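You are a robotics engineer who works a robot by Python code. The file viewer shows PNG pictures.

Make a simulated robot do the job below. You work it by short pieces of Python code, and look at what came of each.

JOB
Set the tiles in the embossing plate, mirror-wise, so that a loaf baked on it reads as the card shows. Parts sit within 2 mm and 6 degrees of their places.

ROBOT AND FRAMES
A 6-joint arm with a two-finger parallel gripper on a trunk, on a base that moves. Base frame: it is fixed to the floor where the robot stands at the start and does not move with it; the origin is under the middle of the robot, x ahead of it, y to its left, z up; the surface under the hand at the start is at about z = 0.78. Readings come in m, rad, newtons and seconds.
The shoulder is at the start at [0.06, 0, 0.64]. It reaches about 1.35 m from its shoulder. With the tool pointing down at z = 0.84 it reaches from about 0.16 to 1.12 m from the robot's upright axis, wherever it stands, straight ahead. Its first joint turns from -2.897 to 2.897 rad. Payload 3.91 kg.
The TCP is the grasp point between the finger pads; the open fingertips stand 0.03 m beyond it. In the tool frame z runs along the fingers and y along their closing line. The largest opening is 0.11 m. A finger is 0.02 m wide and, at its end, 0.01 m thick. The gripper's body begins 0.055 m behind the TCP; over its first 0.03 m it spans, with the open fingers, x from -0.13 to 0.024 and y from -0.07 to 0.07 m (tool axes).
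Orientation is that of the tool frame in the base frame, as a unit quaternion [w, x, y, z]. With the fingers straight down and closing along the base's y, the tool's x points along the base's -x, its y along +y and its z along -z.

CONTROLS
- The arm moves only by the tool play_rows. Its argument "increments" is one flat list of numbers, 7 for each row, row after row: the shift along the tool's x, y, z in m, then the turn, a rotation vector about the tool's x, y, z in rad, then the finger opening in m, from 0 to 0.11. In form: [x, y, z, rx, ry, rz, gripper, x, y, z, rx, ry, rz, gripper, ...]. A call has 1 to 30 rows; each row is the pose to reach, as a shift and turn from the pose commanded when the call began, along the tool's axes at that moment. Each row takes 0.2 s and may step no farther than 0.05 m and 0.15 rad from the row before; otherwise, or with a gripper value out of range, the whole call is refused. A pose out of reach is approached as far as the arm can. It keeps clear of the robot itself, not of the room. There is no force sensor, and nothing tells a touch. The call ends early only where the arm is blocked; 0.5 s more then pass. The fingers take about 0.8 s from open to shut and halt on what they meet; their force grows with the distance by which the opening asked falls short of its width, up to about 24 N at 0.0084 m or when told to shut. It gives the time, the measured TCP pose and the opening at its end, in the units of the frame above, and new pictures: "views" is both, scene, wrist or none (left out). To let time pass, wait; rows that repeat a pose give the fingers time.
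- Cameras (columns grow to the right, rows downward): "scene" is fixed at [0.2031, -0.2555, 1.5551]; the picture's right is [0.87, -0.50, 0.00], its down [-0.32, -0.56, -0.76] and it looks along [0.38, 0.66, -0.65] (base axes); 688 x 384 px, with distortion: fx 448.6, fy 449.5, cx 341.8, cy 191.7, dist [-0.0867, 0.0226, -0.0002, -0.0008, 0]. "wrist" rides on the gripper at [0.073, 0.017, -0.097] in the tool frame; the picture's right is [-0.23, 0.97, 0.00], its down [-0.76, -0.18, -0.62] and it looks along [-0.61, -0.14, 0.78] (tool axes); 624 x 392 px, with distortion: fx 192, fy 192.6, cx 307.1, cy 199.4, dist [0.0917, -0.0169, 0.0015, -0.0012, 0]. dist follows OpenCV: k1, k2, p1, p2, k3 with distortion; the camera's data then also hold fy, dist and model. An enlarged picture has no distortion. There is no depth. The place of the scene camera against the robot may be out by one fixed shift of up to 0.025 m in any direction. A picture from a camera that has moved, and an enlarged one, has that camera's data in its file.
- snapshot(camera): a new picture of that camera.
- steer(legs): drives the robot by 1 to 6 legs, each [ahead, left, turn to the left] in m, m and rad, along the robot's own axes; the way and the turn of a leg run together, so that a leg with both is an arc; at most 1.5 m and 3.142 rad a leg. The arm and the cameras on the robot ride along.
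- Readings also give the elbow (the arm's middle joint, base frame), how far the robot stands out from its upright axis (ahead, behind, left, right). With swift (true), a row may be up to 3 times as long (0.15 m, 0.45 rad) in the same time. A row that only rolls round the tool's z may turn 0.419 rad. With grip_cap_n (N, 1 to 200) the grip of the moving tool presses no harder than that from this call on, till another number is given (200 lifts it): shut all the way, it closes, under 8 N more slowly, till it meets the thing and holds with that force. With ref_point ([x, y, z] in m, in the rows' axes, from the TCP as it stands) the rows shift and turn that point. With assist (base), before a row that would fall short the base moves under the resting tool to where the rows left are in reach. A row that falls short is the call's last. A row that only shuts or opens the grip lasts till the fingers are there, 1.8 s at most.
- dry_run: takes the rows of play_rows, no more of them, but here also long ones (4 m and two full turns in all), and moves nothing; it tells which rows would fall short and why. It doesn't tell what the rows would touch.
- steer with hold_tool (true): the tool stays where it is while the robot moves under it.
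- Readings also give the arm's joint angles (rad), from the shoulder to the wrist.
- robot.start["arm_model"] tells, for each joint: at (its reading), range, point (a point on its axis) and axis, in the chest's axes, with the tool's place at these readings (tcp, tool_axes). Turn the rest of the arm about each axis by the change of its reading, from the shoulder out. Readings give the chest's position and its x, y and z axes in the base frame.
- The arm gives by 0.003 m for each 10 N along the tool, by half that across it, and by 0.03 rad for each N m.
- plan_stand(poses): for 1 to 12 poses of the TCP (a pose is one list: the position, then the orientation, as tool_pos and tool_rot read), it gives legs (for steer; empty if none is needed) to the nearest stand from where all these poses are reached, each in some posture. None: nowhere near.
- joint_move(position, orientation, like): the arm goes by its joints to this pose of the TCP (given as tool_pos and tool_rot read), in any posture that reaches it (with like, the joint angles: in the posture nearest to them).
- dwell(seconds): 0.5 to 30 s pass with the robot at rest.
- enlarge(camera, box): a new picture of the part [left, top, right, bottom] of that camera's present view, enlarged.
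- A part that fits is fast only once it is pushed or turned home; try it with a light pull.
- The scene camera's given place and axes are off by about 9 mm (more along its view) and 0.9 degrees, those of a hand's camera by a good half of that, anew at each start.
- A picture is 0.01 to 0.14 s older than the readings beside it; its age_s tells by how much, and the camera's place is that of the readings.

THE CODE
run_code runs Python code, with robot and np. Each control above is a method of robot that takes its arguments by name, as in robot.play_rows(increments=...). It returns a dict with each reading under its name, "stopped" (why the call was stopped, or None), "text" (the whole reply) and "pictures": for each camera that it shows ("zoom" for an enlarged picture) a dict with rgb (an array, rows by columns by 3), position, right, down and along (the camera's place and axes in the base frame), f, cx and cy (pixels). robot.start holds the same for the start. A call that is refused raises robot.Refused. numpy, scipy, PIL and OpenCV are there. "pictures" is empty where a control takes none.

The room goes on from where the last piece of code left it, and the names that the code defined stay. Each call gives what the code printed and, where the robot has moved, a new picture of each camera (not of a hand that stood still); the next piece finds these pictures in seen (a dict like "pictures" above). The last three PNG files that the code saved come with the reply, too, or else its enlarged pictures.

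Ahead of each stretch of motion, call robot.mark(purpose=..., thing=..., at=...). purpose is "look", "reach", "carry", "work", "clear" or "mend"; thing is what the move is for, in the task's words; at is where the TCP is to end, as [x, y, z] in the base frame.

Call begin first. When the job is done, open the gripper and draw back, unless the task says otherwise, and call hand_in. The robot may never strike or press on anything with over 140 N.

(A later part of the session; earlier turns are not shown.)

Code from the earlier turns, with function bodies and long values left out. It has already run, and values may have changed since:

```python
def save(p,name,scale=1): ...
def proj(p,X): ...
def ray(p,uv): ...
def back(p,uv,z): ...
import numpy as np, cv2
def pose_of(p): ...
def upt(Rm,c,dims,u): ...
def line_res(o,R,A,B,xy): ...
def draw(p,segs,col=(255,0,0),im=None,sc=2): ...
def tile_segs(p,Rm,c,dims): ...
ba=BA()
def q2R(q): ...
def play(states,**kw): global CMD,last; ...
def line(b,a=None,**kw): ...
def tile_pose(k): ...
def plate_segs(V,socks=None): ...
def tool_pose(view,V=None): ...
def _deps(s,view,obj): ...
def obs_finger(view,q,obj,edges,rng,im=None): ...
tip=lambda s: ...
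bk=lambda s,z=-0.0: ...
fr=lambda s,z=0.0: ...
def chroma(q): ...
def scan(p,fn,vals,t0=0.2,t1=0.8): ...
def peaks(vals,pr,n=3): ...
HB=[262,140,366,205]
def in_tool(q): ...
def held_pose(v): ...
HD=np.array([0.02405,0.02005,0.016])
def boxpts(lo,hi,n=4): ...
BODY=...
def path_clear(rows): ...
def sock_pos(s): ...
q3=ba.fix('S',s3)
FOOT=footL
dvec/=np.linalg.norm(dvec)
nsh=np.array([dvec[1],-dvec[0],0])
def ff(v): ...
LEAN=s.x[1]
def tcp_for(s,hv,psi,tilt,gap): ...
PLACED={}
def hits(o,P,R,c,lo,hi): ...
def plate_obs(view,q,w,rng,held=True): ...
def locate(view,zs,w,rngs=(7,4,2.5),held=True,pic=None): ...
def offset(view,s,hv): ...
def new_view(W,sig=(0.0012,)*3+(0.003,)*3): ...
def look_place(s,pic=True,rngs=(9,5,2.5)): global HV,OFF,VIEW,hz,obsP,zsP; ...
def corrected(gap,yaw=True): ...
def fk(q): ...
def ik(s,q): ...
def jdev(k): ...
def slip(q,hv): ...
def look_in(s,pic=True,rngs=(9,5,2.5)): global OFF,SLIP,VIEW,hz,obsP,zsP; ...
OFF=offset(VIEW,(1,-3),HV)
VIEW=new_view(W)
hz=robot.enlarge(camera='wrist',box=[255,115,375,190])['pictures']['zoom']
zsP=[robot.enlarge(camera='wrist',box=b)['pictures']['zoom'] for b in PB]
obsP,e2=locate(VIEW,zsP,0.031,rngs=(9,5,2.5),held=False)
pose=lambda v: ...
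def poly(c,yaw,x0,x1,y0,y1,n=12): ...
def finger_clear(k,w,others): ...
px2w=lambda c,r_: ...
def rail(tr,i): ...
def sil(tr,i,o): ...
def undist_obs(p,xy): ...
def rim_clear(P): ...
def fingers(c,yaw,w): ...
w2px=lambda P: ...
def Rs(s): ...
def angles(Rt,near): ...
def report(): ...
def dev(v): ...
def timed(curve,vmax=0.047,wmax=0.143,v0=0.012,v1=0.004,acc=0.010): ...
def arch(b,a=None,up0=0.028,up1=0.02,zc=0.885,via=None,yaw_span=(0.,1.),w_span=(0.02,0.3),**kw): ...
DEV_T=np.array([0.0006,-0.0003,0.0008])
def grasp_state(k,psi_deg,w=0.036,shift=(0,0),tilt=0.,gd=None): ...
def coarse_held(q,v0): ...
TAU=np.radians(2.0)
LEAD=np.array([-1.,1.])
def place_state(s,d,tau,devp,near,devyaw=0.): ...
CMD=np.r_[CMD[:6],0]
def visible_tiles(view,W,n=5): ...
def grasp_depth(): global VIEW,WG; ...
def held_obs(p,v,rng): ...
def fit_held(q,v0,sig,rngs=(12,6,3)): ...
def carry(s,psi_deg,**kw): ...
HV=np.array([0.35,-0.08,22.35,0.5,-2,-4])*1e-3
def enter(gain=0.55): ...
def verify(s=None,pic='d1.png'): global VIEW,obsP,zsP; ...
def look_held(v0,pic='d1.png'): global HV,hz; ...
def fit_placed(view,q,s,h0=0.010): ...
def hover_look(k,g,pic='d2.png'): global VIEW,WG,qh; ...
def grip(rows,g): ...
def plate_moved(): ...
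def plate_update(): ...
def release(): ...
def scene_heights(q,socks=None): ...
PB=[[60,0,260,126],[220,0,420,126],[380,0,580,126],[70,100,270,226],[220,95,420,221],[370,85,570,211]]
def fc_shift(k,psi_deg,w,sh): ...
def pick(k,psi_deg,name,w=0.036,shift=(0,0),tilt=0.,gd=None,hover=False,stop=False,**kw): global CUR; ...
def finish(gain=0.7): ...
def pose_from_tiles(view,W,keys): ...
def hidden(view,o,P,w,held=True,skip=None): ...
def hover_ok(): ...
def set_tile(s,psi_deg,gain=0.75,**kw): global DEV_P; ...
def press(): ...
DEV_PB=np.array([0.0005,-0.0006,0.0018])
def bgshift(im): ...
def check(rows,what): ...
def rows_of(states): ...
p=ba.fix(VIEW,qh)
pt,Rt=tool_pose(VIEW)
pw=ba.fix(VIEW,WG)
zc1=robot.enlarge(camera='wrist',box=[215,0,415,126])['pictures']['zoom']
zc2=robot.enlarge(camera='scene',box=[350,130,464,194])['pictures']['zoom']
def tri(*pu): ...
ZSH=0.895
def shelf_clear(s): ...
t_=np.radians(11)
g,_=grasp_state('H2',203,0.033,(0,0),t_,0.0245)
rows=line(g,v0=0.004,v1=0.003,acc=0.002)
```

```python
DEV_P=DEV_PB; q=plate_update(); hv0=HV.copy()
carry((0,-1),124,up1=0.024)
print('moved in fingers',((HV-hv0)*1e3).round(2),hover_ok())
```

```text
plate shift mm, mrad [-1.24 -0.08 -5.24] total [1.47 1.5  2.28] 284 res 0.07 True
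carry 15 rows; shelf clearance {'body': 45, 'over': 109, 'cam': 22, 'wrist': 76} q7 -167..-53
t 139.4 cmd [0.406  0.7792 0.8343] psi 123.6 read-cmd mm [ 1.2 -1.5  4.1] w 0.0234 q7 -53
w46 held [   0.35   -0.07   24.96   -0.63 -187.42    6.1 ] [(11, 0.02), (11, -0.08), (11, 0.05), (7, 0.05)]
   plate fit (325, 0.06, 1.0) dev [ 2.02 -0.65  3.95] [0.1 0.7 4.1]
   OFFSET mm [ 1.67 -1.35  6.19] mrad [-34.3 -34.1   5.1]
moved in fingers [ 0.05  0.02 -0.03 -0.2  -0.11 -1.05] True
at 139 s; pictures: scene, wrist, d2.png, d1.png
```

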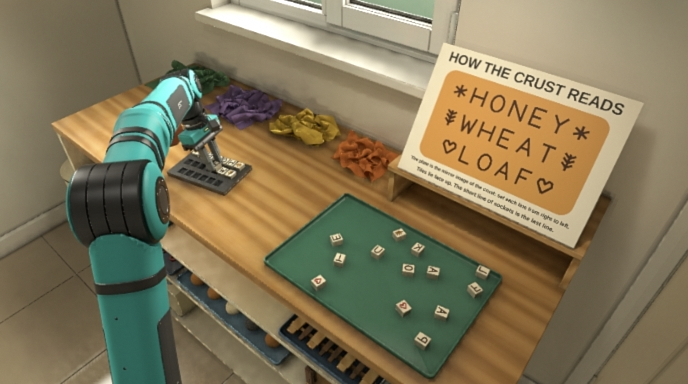

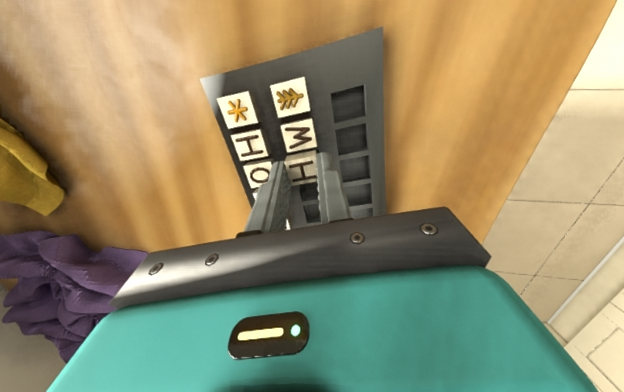

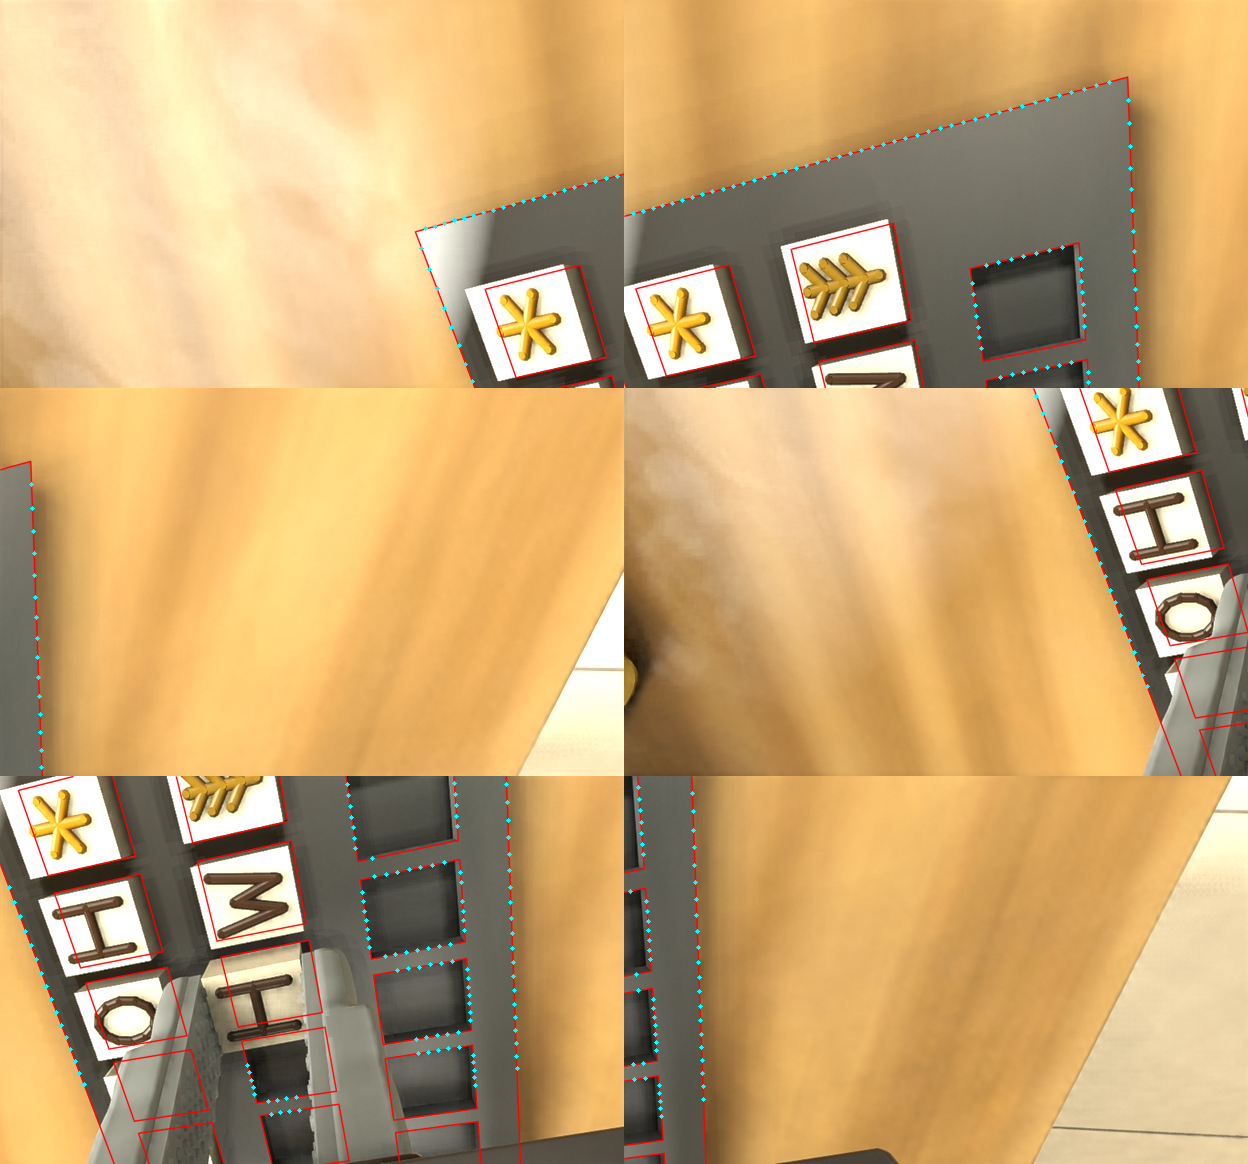

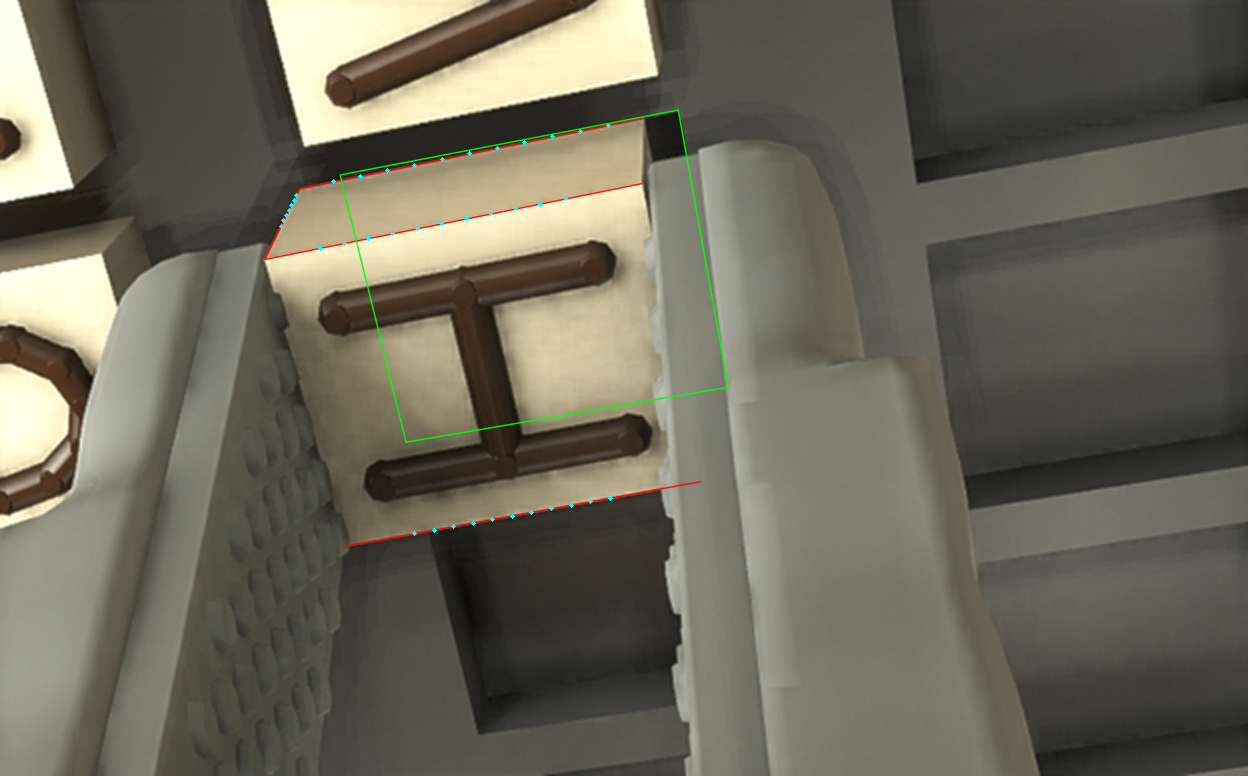

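```python
def bottom_dev():
    s=CUR['s']; h=place_state(s,OFF[0],TAU,np.zeros(3),CMD[3]); Rm,c=held_pose(HV); bot=upt(Rm,c,HD,[0,0,-1])
    return (h[:3]+Rs(h)@bot)-(CMD[:3]+Rs(CMD)@bot)
def finish(gain=0.75):
    global DEV_P
    m_=bottom_dev()
    if np.linalg.norm(m_-DEV_P)>0.0014:
        DEV_P=DEV_P+0.7*(m_-DEV_P); t=place_state(CUR['s'],np.r_[-0.0005*LEAD,0.0027],TAU,DEV_P,CMD[3])
        play([t,t]); report(); look_place(CUR['s'],pic=False); gain=0.6
    if not enter(gain): print('NOT IN'); return False
    if not press(): print('NOT HOME'); return False
    release(); save(robot.enlarge(camera='wrist',box=[190,90,420,235])['pictures']['zoom'],'d3.png'); return True
finish()
```

```text
t 139.9 cmd [0.405  0.7792 0.8314] psi 123.5 read-cmd mm [ 0.8 -1.6  3.5] w 0.0234 q7 -53
w47 held [   0.37   -0.06   24.93   -0.73 -188.32    5.8 ] [(11, 0.01), (11, -0.06), (11, 0.01), (7, 0.01)]
   plate fit (317, 0.06, 0.98) dev [ 2.08 -0.9   2.78] [-0.8  1.   5.3]
   OFFSET mm [ 0.75 -1.02  2.21] mrad [-34.  -33.6   5.7]
t 141.7 cmd [0.4036 0.7797 0.8254] psi 123.5 read-cmd mm [ 0.4 -1.6  2.6] w 0.0234 q7 -52
hover dev [ 2.07 -0.9   2.78]
w48 slip px [0.01, -0.08] plate fit (305, 0.07, 0.98) dev [ 2.13 -0.73  1.79] [0.2 1.2 5.2]
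   OFFSET mm [-0.05  0.25 -4.81] mrad [-34.  -34.1   5.2]
t 142.6 cmd [0.4055 0.779  0.8219] psi 123.9 read-cmd mm [ 0.7 -1.3  5.4] w 0.0234 q7 -54
w49 slip px [0.12, -0.05] plate fit (314, 0.06, 1.0) dev [ 1.69 -0.57  4.08] [ 2.4 -4.2  4. ]
   OFFSET mm [-0.2   0.37 -6.21] mrad [-0.3 -4.8  4. ]
t 144.1 cmd [0.4055 0.779  0.8395] psi 123.9 read-cmd mm [ 2.  -1.4  1.9] w 0.0301 q7 -54
at 144 s; pictures: scene, wrist, d1.png, d3.png
```

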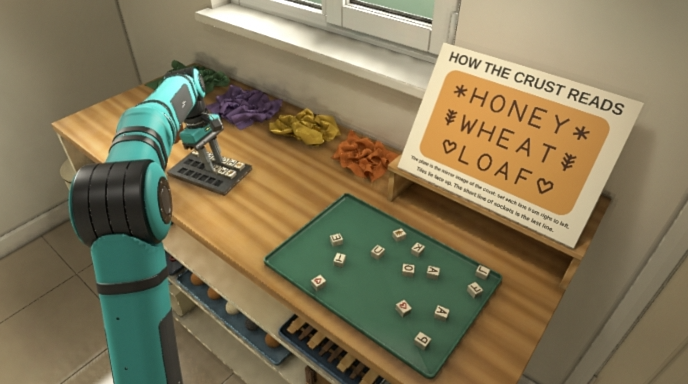

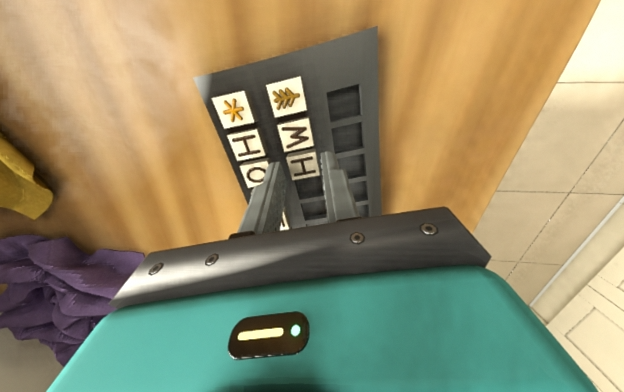

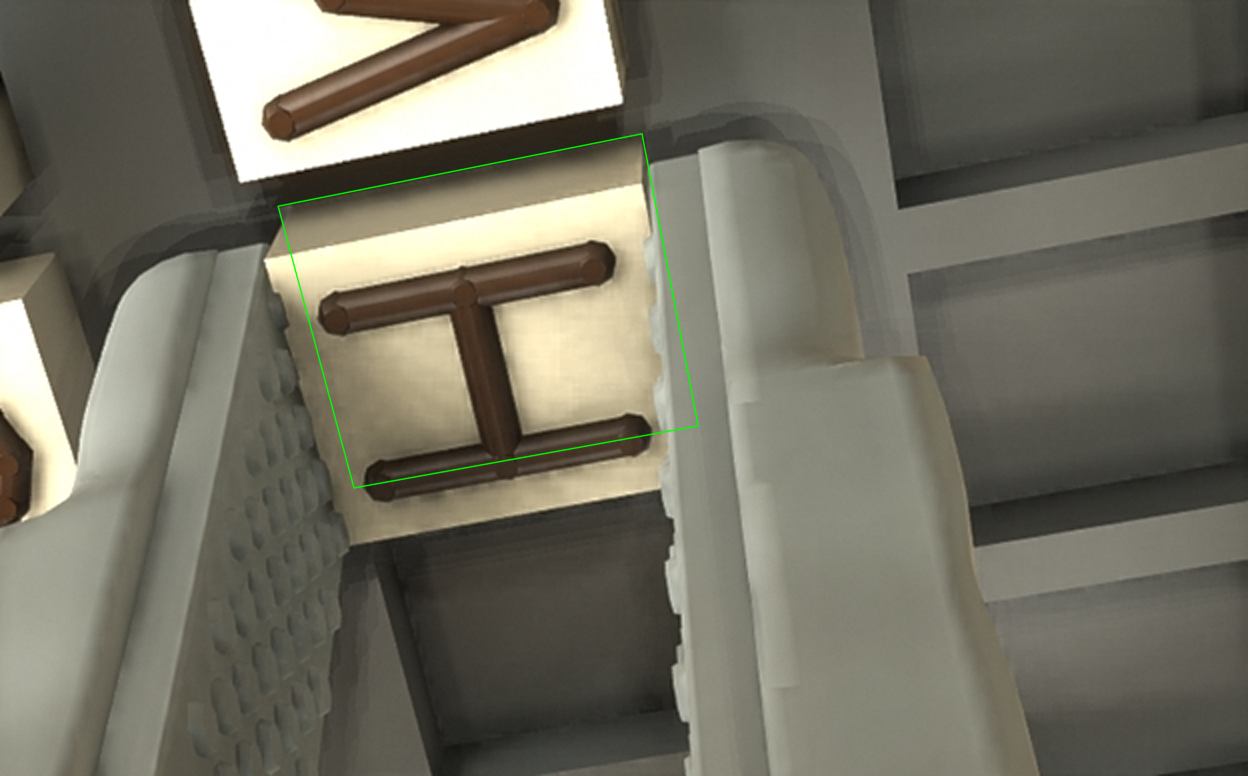

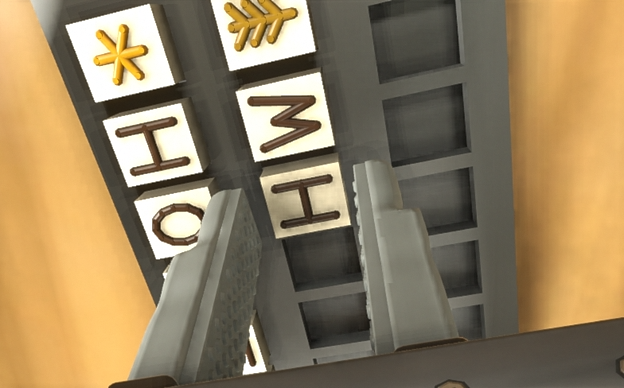

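```python
GD=0.0233; DEV_PA=np.array([0.0015,-0.0004,0.0015]); DEV_PB=np.array([0.0009,-0.0006,0.0019])
print(fc_shift('E2',81,0.036,(0,0)))
pick('E2',81,'E tile')
set_tile((0,0),124)
```

```text
(34.9, 'T', 'rim 66.3')
reach 15 rows; shelf clearance {'body': 93, 'over': 106, 'cam': 206, 'wrist': 139} q7 -54..-45
t 148.3 cmd [0.5682 0.3795 0.8222] psi 81.2 read-cmd mm [ 1.2 -2.2  2.1] w 0.0229 q7 -45
held [-0.8  -0.09 23.37 -0.68  3.63  6.32] [(11, -0.01), (11, 0.03), (11, 0.01), (7, -0.01)]
plate shift mm, mrad [0.17 0.14 0.13] total [1.64 1.64 2.4 ] 181 res 0.06 True
top mm, side mm, turn deg: {'W': (10.0, 0.0, 0.0, 0), 'H2': (10.0, 0.0, 0.0, 0)}
carry 15 rows; shelf clearance {'body': 98, 'over': 111, 'cam': 214, 'wrist': 146} q7 -56..-45
t 151.7 cmd [0.3952 0.7953 0.8333] psi 123.9 read-cmd mm [ 1.6 -2.1  3.3] w 0.0229 q7 -55
w50 held [-0.54  0.09 23.05 -2.86 26.56  9.15] [(11, 0.08), (11, -1.36), (11, 1.07), (7, 0.28)]
   plate fit (324, 0.07, 0.99) dev [ 1.47 -2.16  2.26] [ 3.5  0.6 -1.2]
   OFFSET mm [-0.11 -2.55  4.69] mrad [-54.5 -34.3  -4.6]
HOVER OFF
at 152 s; pictures: scene, wrist, d2.png, d1.png
```

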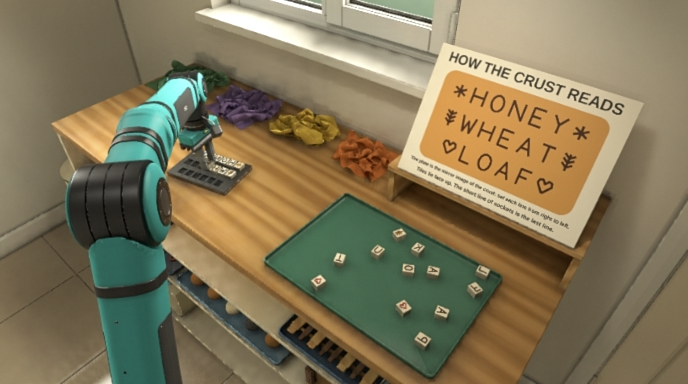

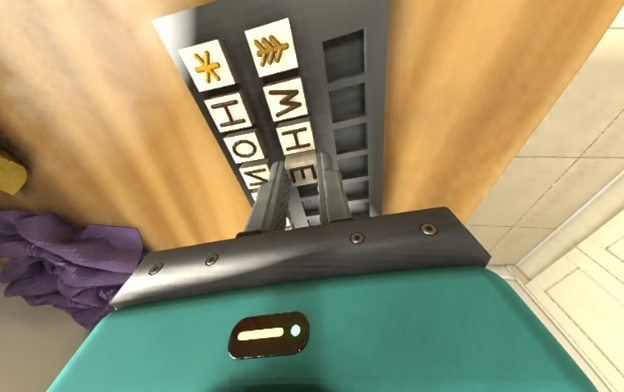

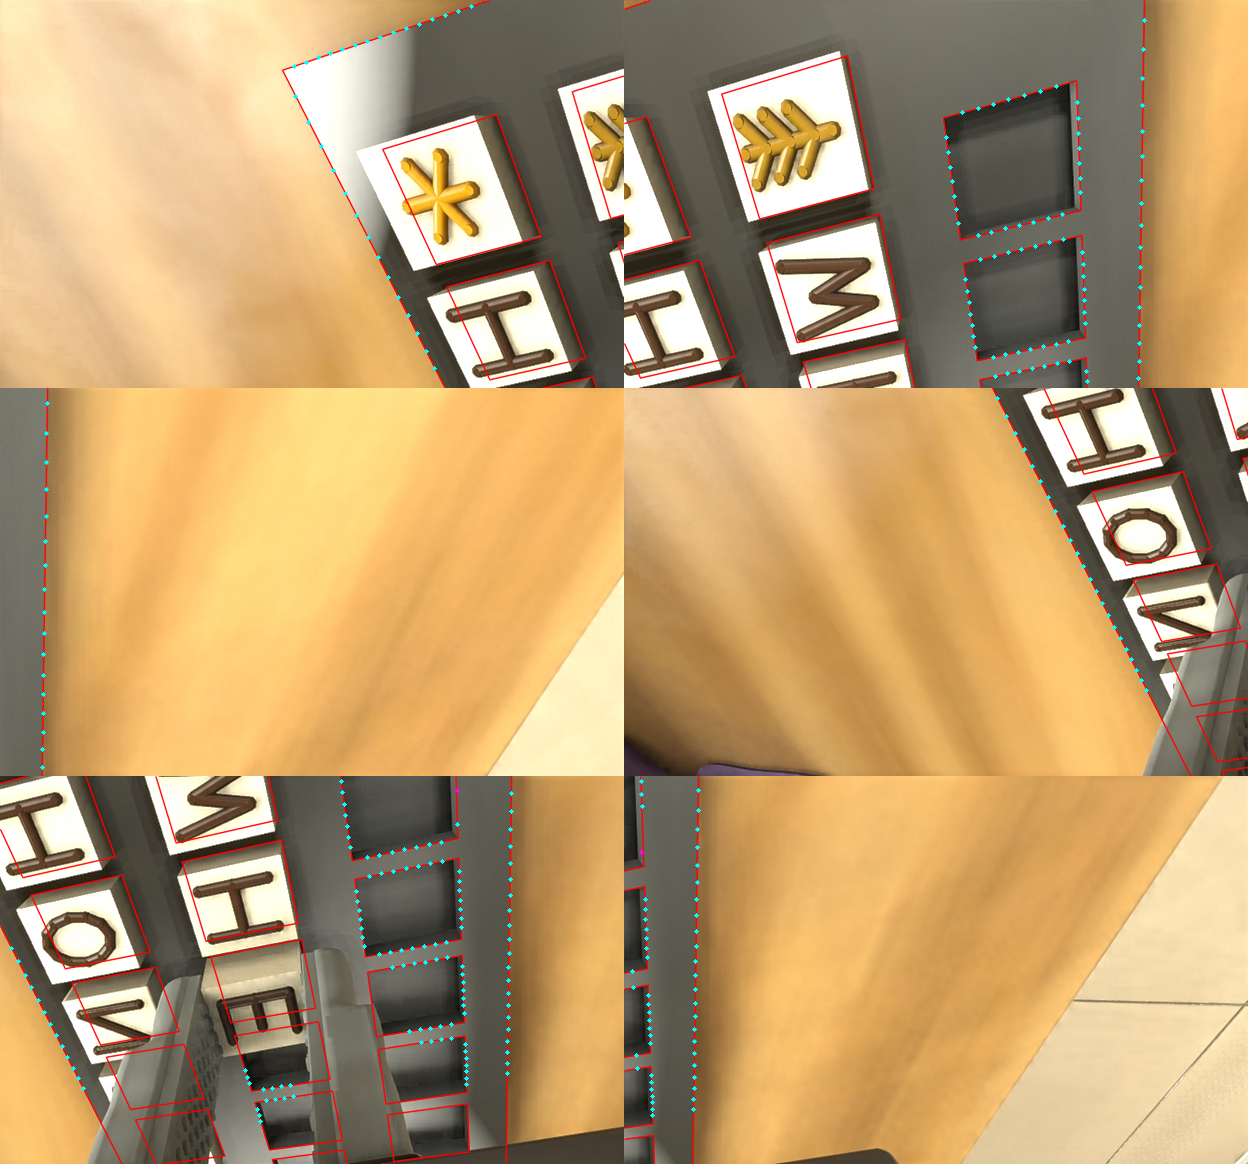

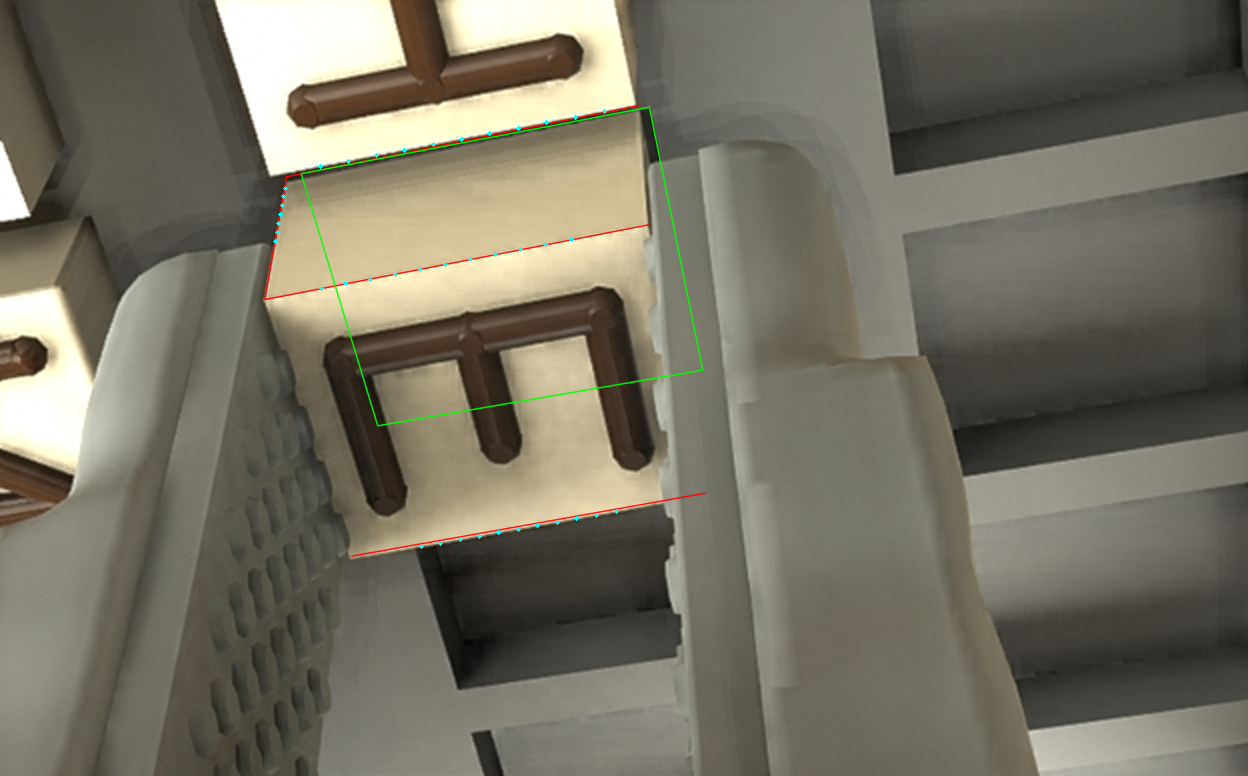

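```python
HV=np.array([-0.8,-0.09,23.37,-0.68,3.63,6.32])*1e-3
def slip(q,hv,rng=4):
    p=in_tool(q); ob=held_obs(p,hv,rng); Rm,c=held_pose(hv)
    r=p['f']*line_res(*pose_of(p),upt(Rm,c,HD,ob[:,:3]),upt(Rm,c,HD,ob[:,3:6]),ob[:,6:8])
    return [round(float(np.median(r[ob[:,8]==i])),2) if (ob[:,8]==i).any() else None for i in (0,1)]
def look_place(s,pic=True,rngs=(9,5,2.5)):
    global VIEW,OFF,hz,zsP,obsP,SLIP,PFIT
    W=robot.snapshot(camera='wrist')['pictures']['wrist']; VIEW=new_view(W)
    hz=robot.enlarge(camera='wrist',box=HB)['pictures']['zoom']
    zsP=[robot.enlarge(camera='wrist',box=b)['pictures']['zoom'] for b in PB]
    SLIP=slip(hz,HV); obsP,PFIT=locate(VIEW,zsP,0.024,rngs=rngs,pic='d2.png' if pic else None); OFF=offset(VIEW,s,HV)
    print(VIEW,'slip px',SLIP,'plate fit',PFIT,'dev',*dev(VIEW)); print('   OFFSET mm',(OFF[0]*1e3).round(2),'mrad',(OFF[1]*1e3).round(1))
    if pic: save(draw(ba.fix(VIEW,hz),plate_segs(ba.val,[s]),col=(0,255,0)),'d1.png')
def hover_ok():
    sl=[abs(a) for a in SLIP if a is not None]
    return np.linalg.norm(OFF[0][:2]+0.00045*LEAD)<0.003 and abs(OFF[0][2]-0.004)<0.003 and abs(OFF[1][2])<0.015 and len(sl) and min(sl)<1.0 and PFIT[2]>0.85 and PFIT[0]>120
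def set_tile(s,psi_deg,gain=0.75,**kw):
    global DEV_P
    DEV_P=DEV_PA if psi_deg<0 else DEV_PB
    q=plate_update(); scene_heights(q,list(PLACED)[-2:]); kw.setdefault('up1',0.024)
    carry(s,psi_deg,**kw)
    if not hover_ok(): print('HOVER OFF'); return False
    ok=finish(gain)
    if ok: save(q,'d2.png',1.2)
    return ok
look_place((0,0),pic=False)
if hover_ok(): finish()
```

```text
w51 slip px [-0.04, -0.03] plate fit (323, 0.08, 1.0) dev [ 1.47 -2.16  2.25] [ 3.6  0.6 -1.2]
   OFFSET mm [ 0.12 -1.93  4.35] mrad [-31.6 -36.4  -1.3]
t 152.3 cmd [0.3949 0.7963 0.8317] psi 123.9 read-cmd mm [ 0.3 -2.7  2.4] w 0.0229 q7 -55
w52 slip px [-0.04, -0.02] plate fit (316, 0.07, 1.0) dev [ 1.39 -2.7   1.91] [ 3.   0.8 -1.4]
   OFFSET mm [ 0.02 -1.37  2.46] mrad [-32.  -35.9  -1.5]
t 154.1 cmd [0.3938 0.7971 0.8256] psi 123.9 read-cmd mm [ 1.  -1.6  3.1] w 0.0229 q7 -55
hover dev [ 1.36 -2.58  1.91]
w53 slip px [0.01, -0.01] plate fit (311, 0.07, 0.97) dev [ 1.69 -1.83  2.3 ] [ 1.5 -0.2 -0.9]
   OFFSET mm [ 0.24  0.44 -3.3 ] mrad [-33.8 -35.9  -1. ]
t 155.1 cmd [0.3957 0.7965 0.8219] psi 123.9 read-cmd mm [ 0.8 -2.4  4.6] w 0.0229 q7 -57
w54 slip px [-0.01, 0.02] plate fit (303, 0.07, 1.0) dev [ 1.48 -1.72  3.12] [ 4.2 -0.5  0.5]
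   OFFSET mm [ 0.1   0.53 -6.18] mrad [ 3.2 -2.8  0.5]
t 156.7 cmd [0.3957 0.7965 0.8395] psi 123.9 read-cmd mm [ 2.  -1.6  0.7] w 0.0302 q7 -57
at 157 s; pictures: scene, wrist, d1.png, d3.png
```

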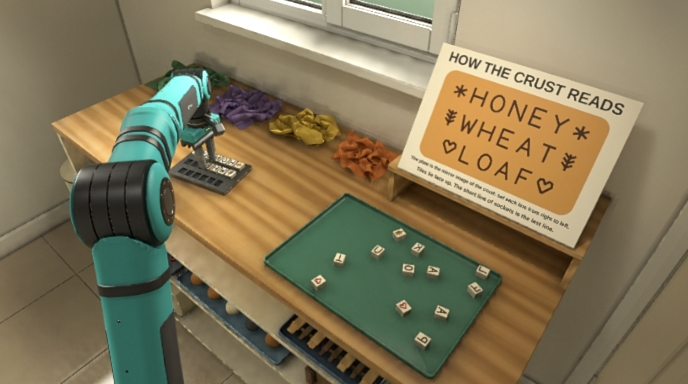

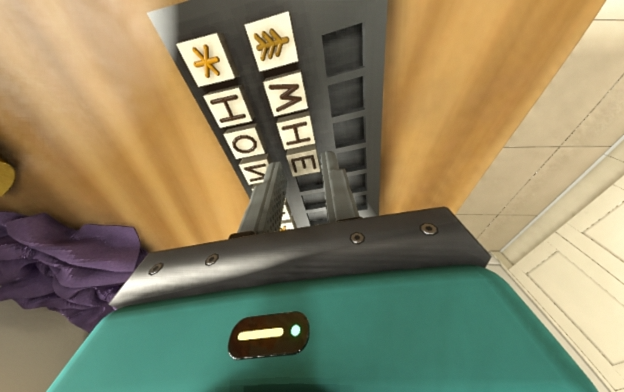

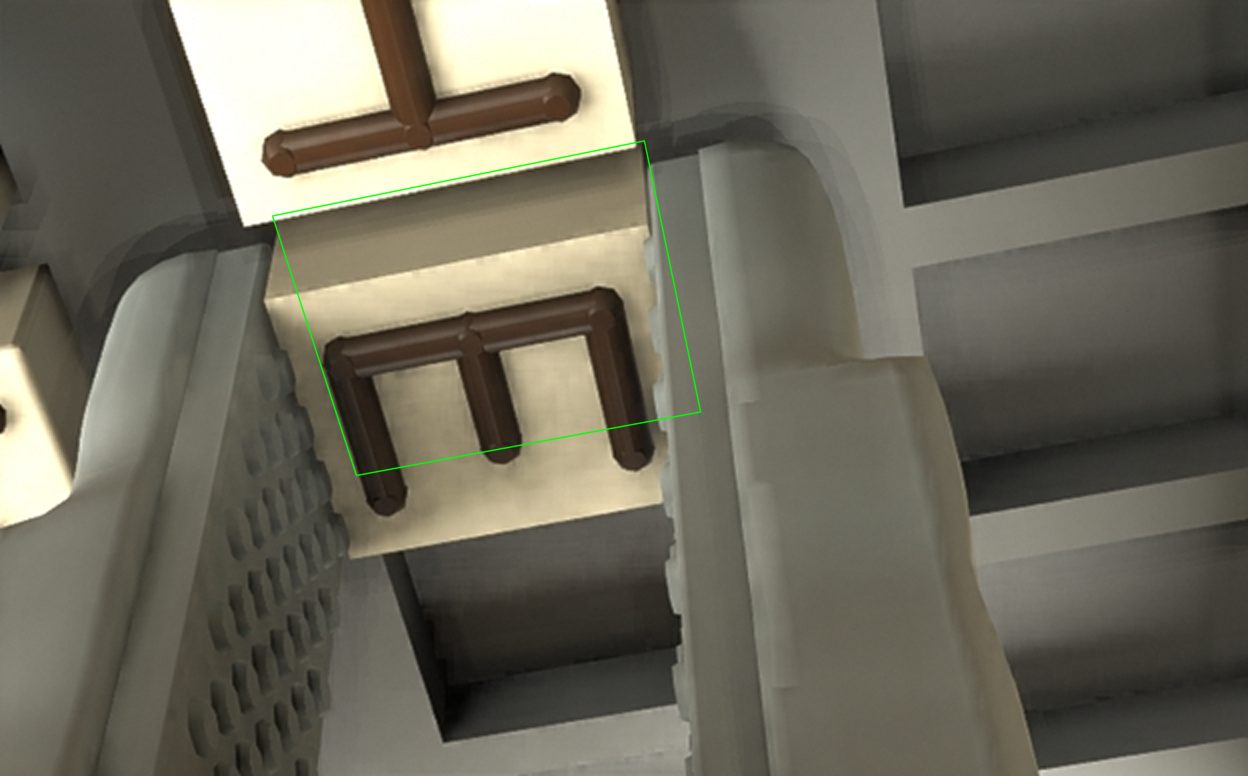

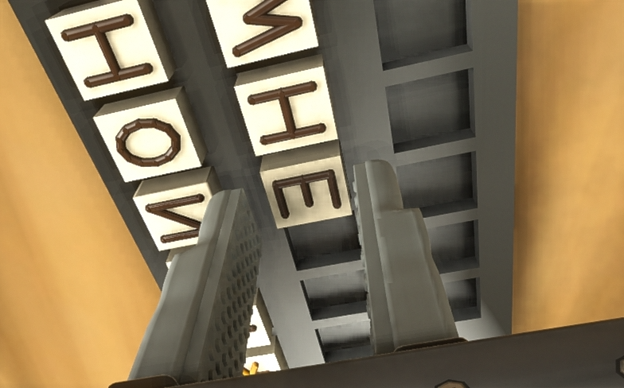

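```python
DEV_PB=np.array([0.0011,-0.001,0.002])
print(fc_shift('A1',32,0.036,(0,0)))
pick('A1',32,'A tile')
set_tile((0,1),124)
```

```text
(30.4, 'heart1', 'rim 27.2')
reach 22 rows; shelf clearance {'body': 117, 'over': 61, 'cam': 254, 'wrist': 165} q7 -57..-22
t 162.5 cmd [0.6483 0.0977 0.8222] psi 31.9 read-cmd mm [ 0.9 -2.4  1.3] w 0.0231 q7 -23
held [-1.08 -0.09 23.55 -0.05  5.47  2.77] [(11, -0.02), (11, 0.04), (11, -0.04), (7, -0.07)]
plate shift mm, mrad [-0.03  0.03  0.05] total [1.62 1.66 2.46] 315 res 0.06 True
top mm, side mm, turn deg: {'H2': (10.0, -0.2, 0.0, 36), 'E2': (10.3, -0.1, -0.2, 36)}
carry 22 rows; shelf clearance {'body': 124, 'over': 67, 'cam': 262, 'wrist': 174} q7 -54..-22
t 168.0 cmd [0.3814 0.8163 0.8334] psi 123.7 read-cmd mm [-1.  -1.9  1.9] w 0.0231 q7 -54
w55 slip px [0.25, 0.04] plate fit (323, 0.07, 1.0) dev [ 0.81 -1.07  0.67] [ 3.6  0.  -1.4]
   OFFSET mm [ 0.25 -0.23  2.67] mrad [-31.9 -36.9  -1.5]
t 170.0 cmd [0.3805 0.8164 0.8267] psi 123.7 read-cmd mm [ 0.2 -0.3  3.7] w 0.0231 q7 -54
hover dev [ 0.81 -0.93  0.67]
w56 slip px [0.22, 0.06] plate fit (317, 0.08, 0.99) dev [ 1.53 -0.8   2.26] [ 3.3  1.  -1. ]
   OFFSET mm [ 0.36  0.2  -2.34] mrad [-31.6 -35.9  -1.1]
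t 171.0 cmd [0.3825 0.8158 0.8231] psi 123.7 read-cmd mm [ 1.  -1.4  2.5] w 0.0231 q7 -55
w57 slip px [0.28, 0.1] plate fit (310, 0.07, 1.0) dev [ 1.59 -0.87  2.21] [ 4.5 -0.6  0.1]
   OFFSET mm [ 0.35 -0.09 -6.08] mrad [ 3.4 -3.   0.1]
t 172.8 cmd [0.3825 0.8158 0.8407] psi 123.7 read-cmd mm [ 0.8 -1.6  2.2] w 0.0301 q7 -56
at 173 s; pictures: scene, wrist, d1.png, d3.png, d2.png
```

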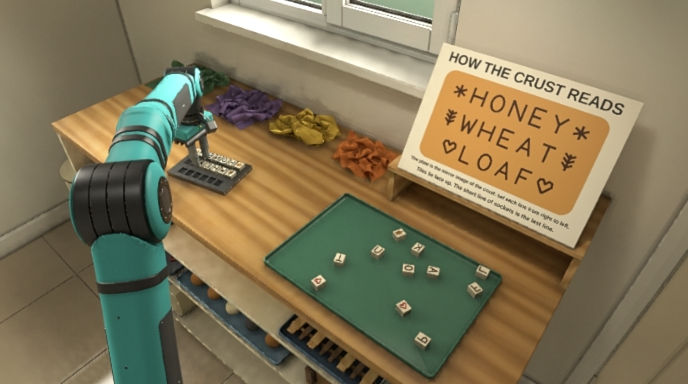

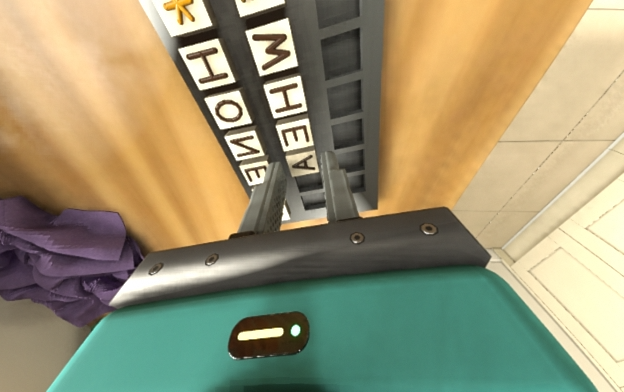

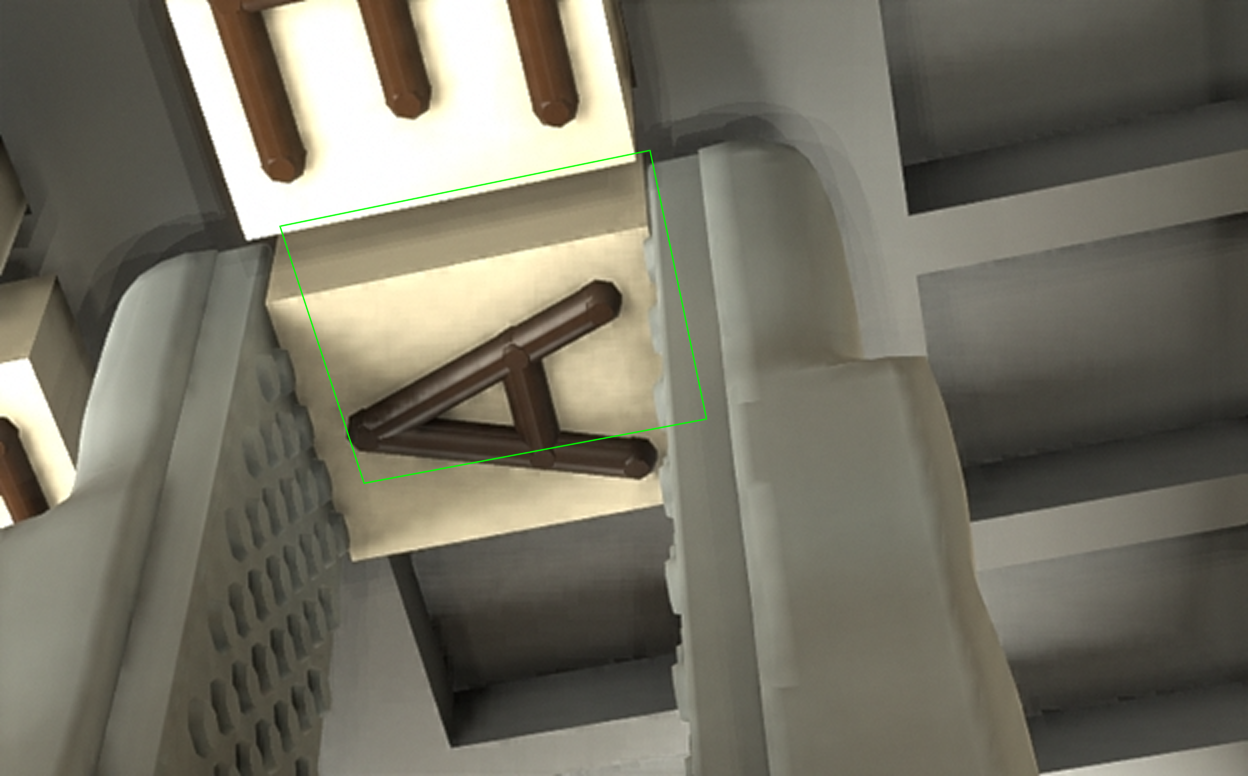

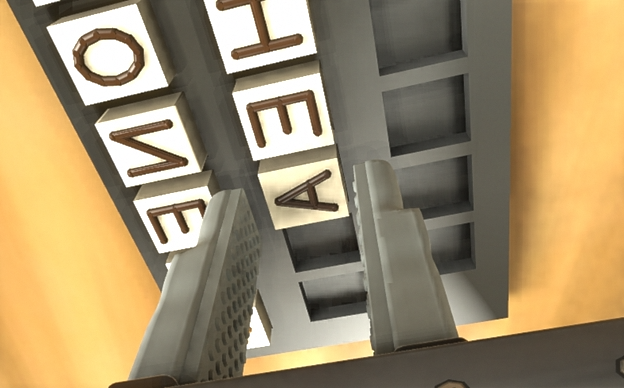

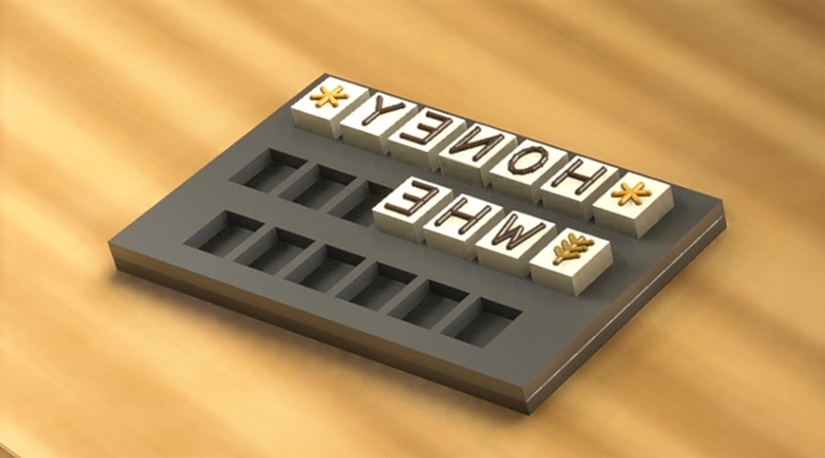

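```python
print(fc_shift('T',132,0.036,(0,0)))
pick('T',132,'T tile')
set_tile((0,2),-57,wmax=0.147)
```

```text
(32.6, 'heart2', 'rim 75.2')
reach 17 rows; shelf clearance {'body': 132, 'over': 180, 'cam': 182, 'wrist': 176} q7 -99..-56
t 177.8 cmd [0.5436 0.3221 0.8222] psi 132.5 read-cmd mm [ 1.5 -0.7  2.6] w 0.0234 q7 -99
held [ -1.79  -0.05  23.51  -0.34 -16.71   0.62] [(11, 0.07), (11, -0.07), (11, 0.02), (7, 0.1)]
plate shift mm, mrad [ 0.46  0.36 -2.52] total [ 2.08  2.02 -0.06] 275 res 0.06 True
top mm, side mm, turn deg: {'E2': (10.2, -0.1, -0.1, 36), 'A1': (10.0, 0.4, -0.1, 36)}
carry 27 rows; shelf clearance {'body': 139, 'over': 187, 'cam': 190, 'wrist': 184} q7 -99..127
t 183.7 cmd [0.3664 0.8392 0.8338] psi -56.5 read-cmd mm [-1.1 -1.1  1.1] w 0.0234 q7 127
w58 slip px [-3.12, -0.62] plate fit (296, 0.07, 0.99) dev [ 0.47 -0.34  0.67] [4.  0.9 6.4]
   OFFSET mm [-0.31  0.33  3.16] mrad [-31.  -36.5   6.3]
t 185.2 cmd [0.3661 0.8392 0.8268] psi -56.5 read-cmd mm [-0.4 -0.8  3.6] w 0.0234 q7 127
hover dev [ 0.44 -0.17  0.66]
w59 slip px [-3.14, -0.86] plate fit (299, 0.08, 0.99) dev [ 0.88 -0.48  2.01] [ 3.8 -1.1  5.8]
   OFFSET mm [-0.16  0.1  -2.47] mrad [-32.3 -38.    5.7]
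t 186.1 cmd [0.3681 0.8386 0.8232] psi -56.5 read-cmd mm [-0.9  0.   2.9] w 0.0234 q7 126
w60 slip px [-0.82, -0.9] plate fit (290, 0.07, 1.0) dev [ 0.79 -0.02  2.37] [ 0.4 -1.5  1.4]
   OFFSET mm [-0.16  0.2  -5.8 ] mrad [-0.5 -1.4  1.4]
t 188.4 cmd [0.3681 0.8386 0.8408] psi -56.5 read-cmd mm [-0.1  0.3  1.8] w 0.0303 q7 126
at 188 s; pictures: scene, wrist, d1.png, d3.png, d2.png
```

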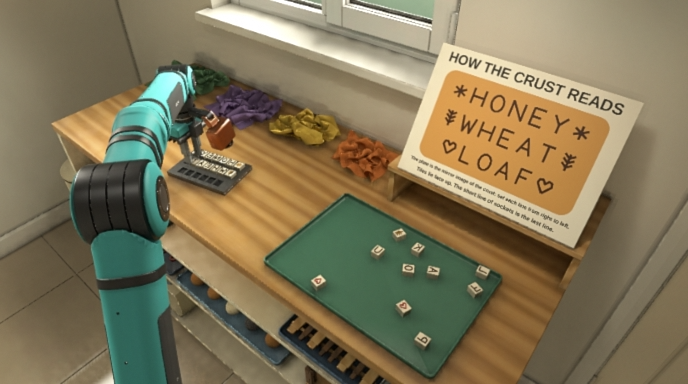

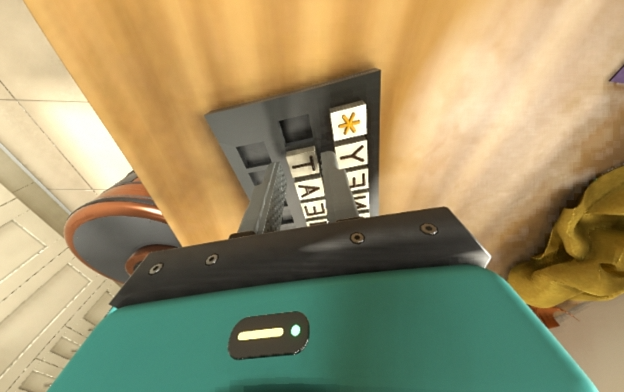

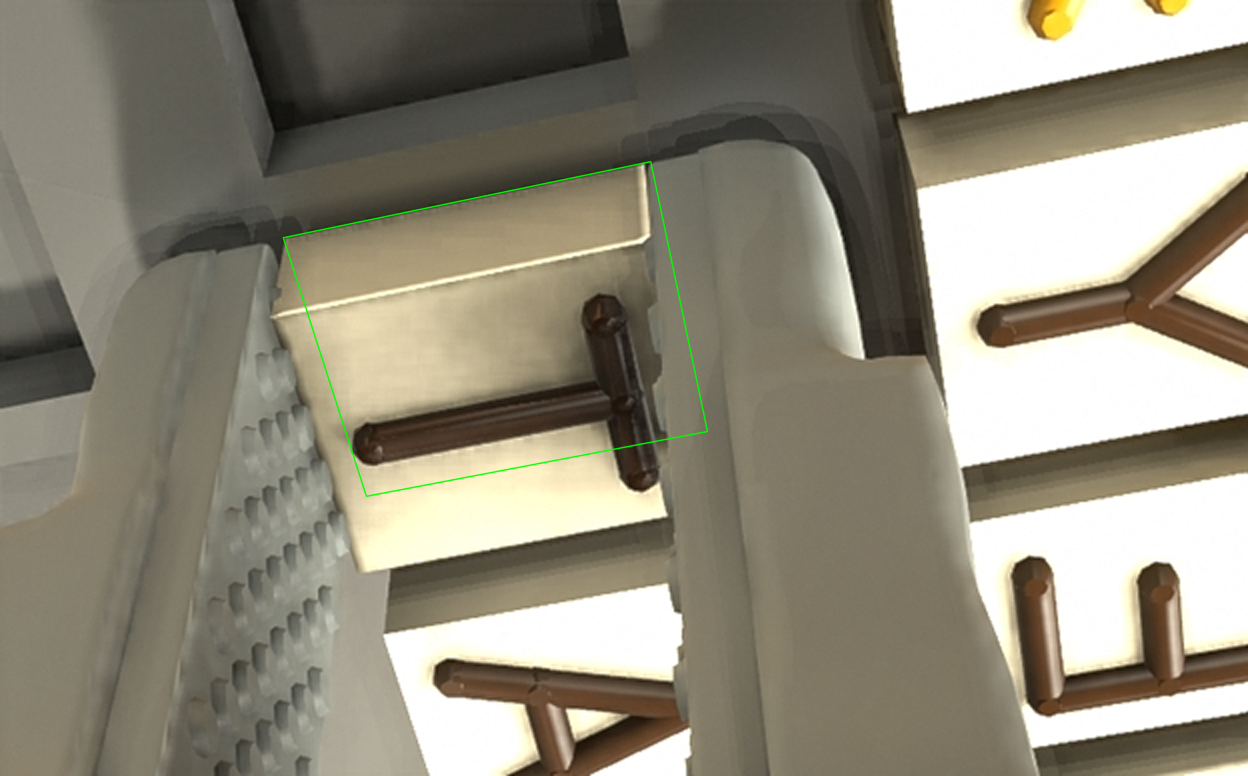

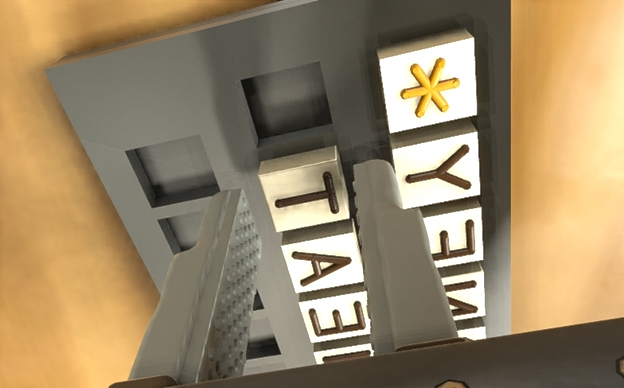

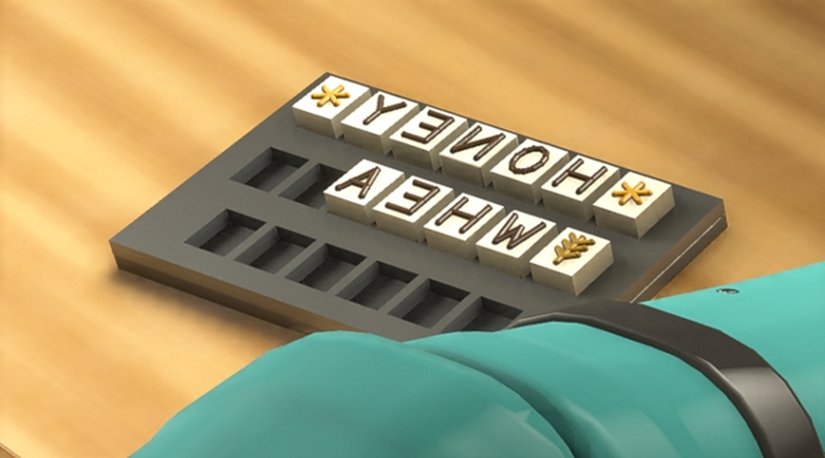

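```python
print(fc_shift('wheat1',-93,0.033,(0,0)))
for t in (0,5): print(t,shelf_clear(grasp_state('wheat1',-93,0.033,(0,0),np.radians(t))[0]))
pick('wheat1',-93,'wheat ear tile',w=0.033)
```

```text
(35.0, 'K', 'rim 12.4')
0 {'body': np.float64(0.014852458857790525), 'over': np.float64(0.04775265727594238), 'cam': np.float64(0.02379808802922088), 'wrist': np.float64(0.04812475410263248)}
5 {'body': np.float64(0.01729442535054462), 'over': np.float64(0.049618045996361895), 'cam': np.float64(0.030495318547962544), 'wrist': np.float64(0.05475262730230796)}
reach 19 rows; shelf clearance {'body': 12, 'over': 48, 'cam': 24, 'wrist': 48} q7 119..126
t 193.2 cmd [0.703  0.3181 0.8222] psi -93.1 read-cmd mm [ 0.9 -1.9  2.1] w 0.0232 q7 119
held [ 0.54 -0.07 23.34 -0.61  0.13  1.26] [(11, -0.02), (11, -0.02), (11, 0.02), (7, 0.03)]
at 193 s; pictures: scene, wrist, d1.png
```

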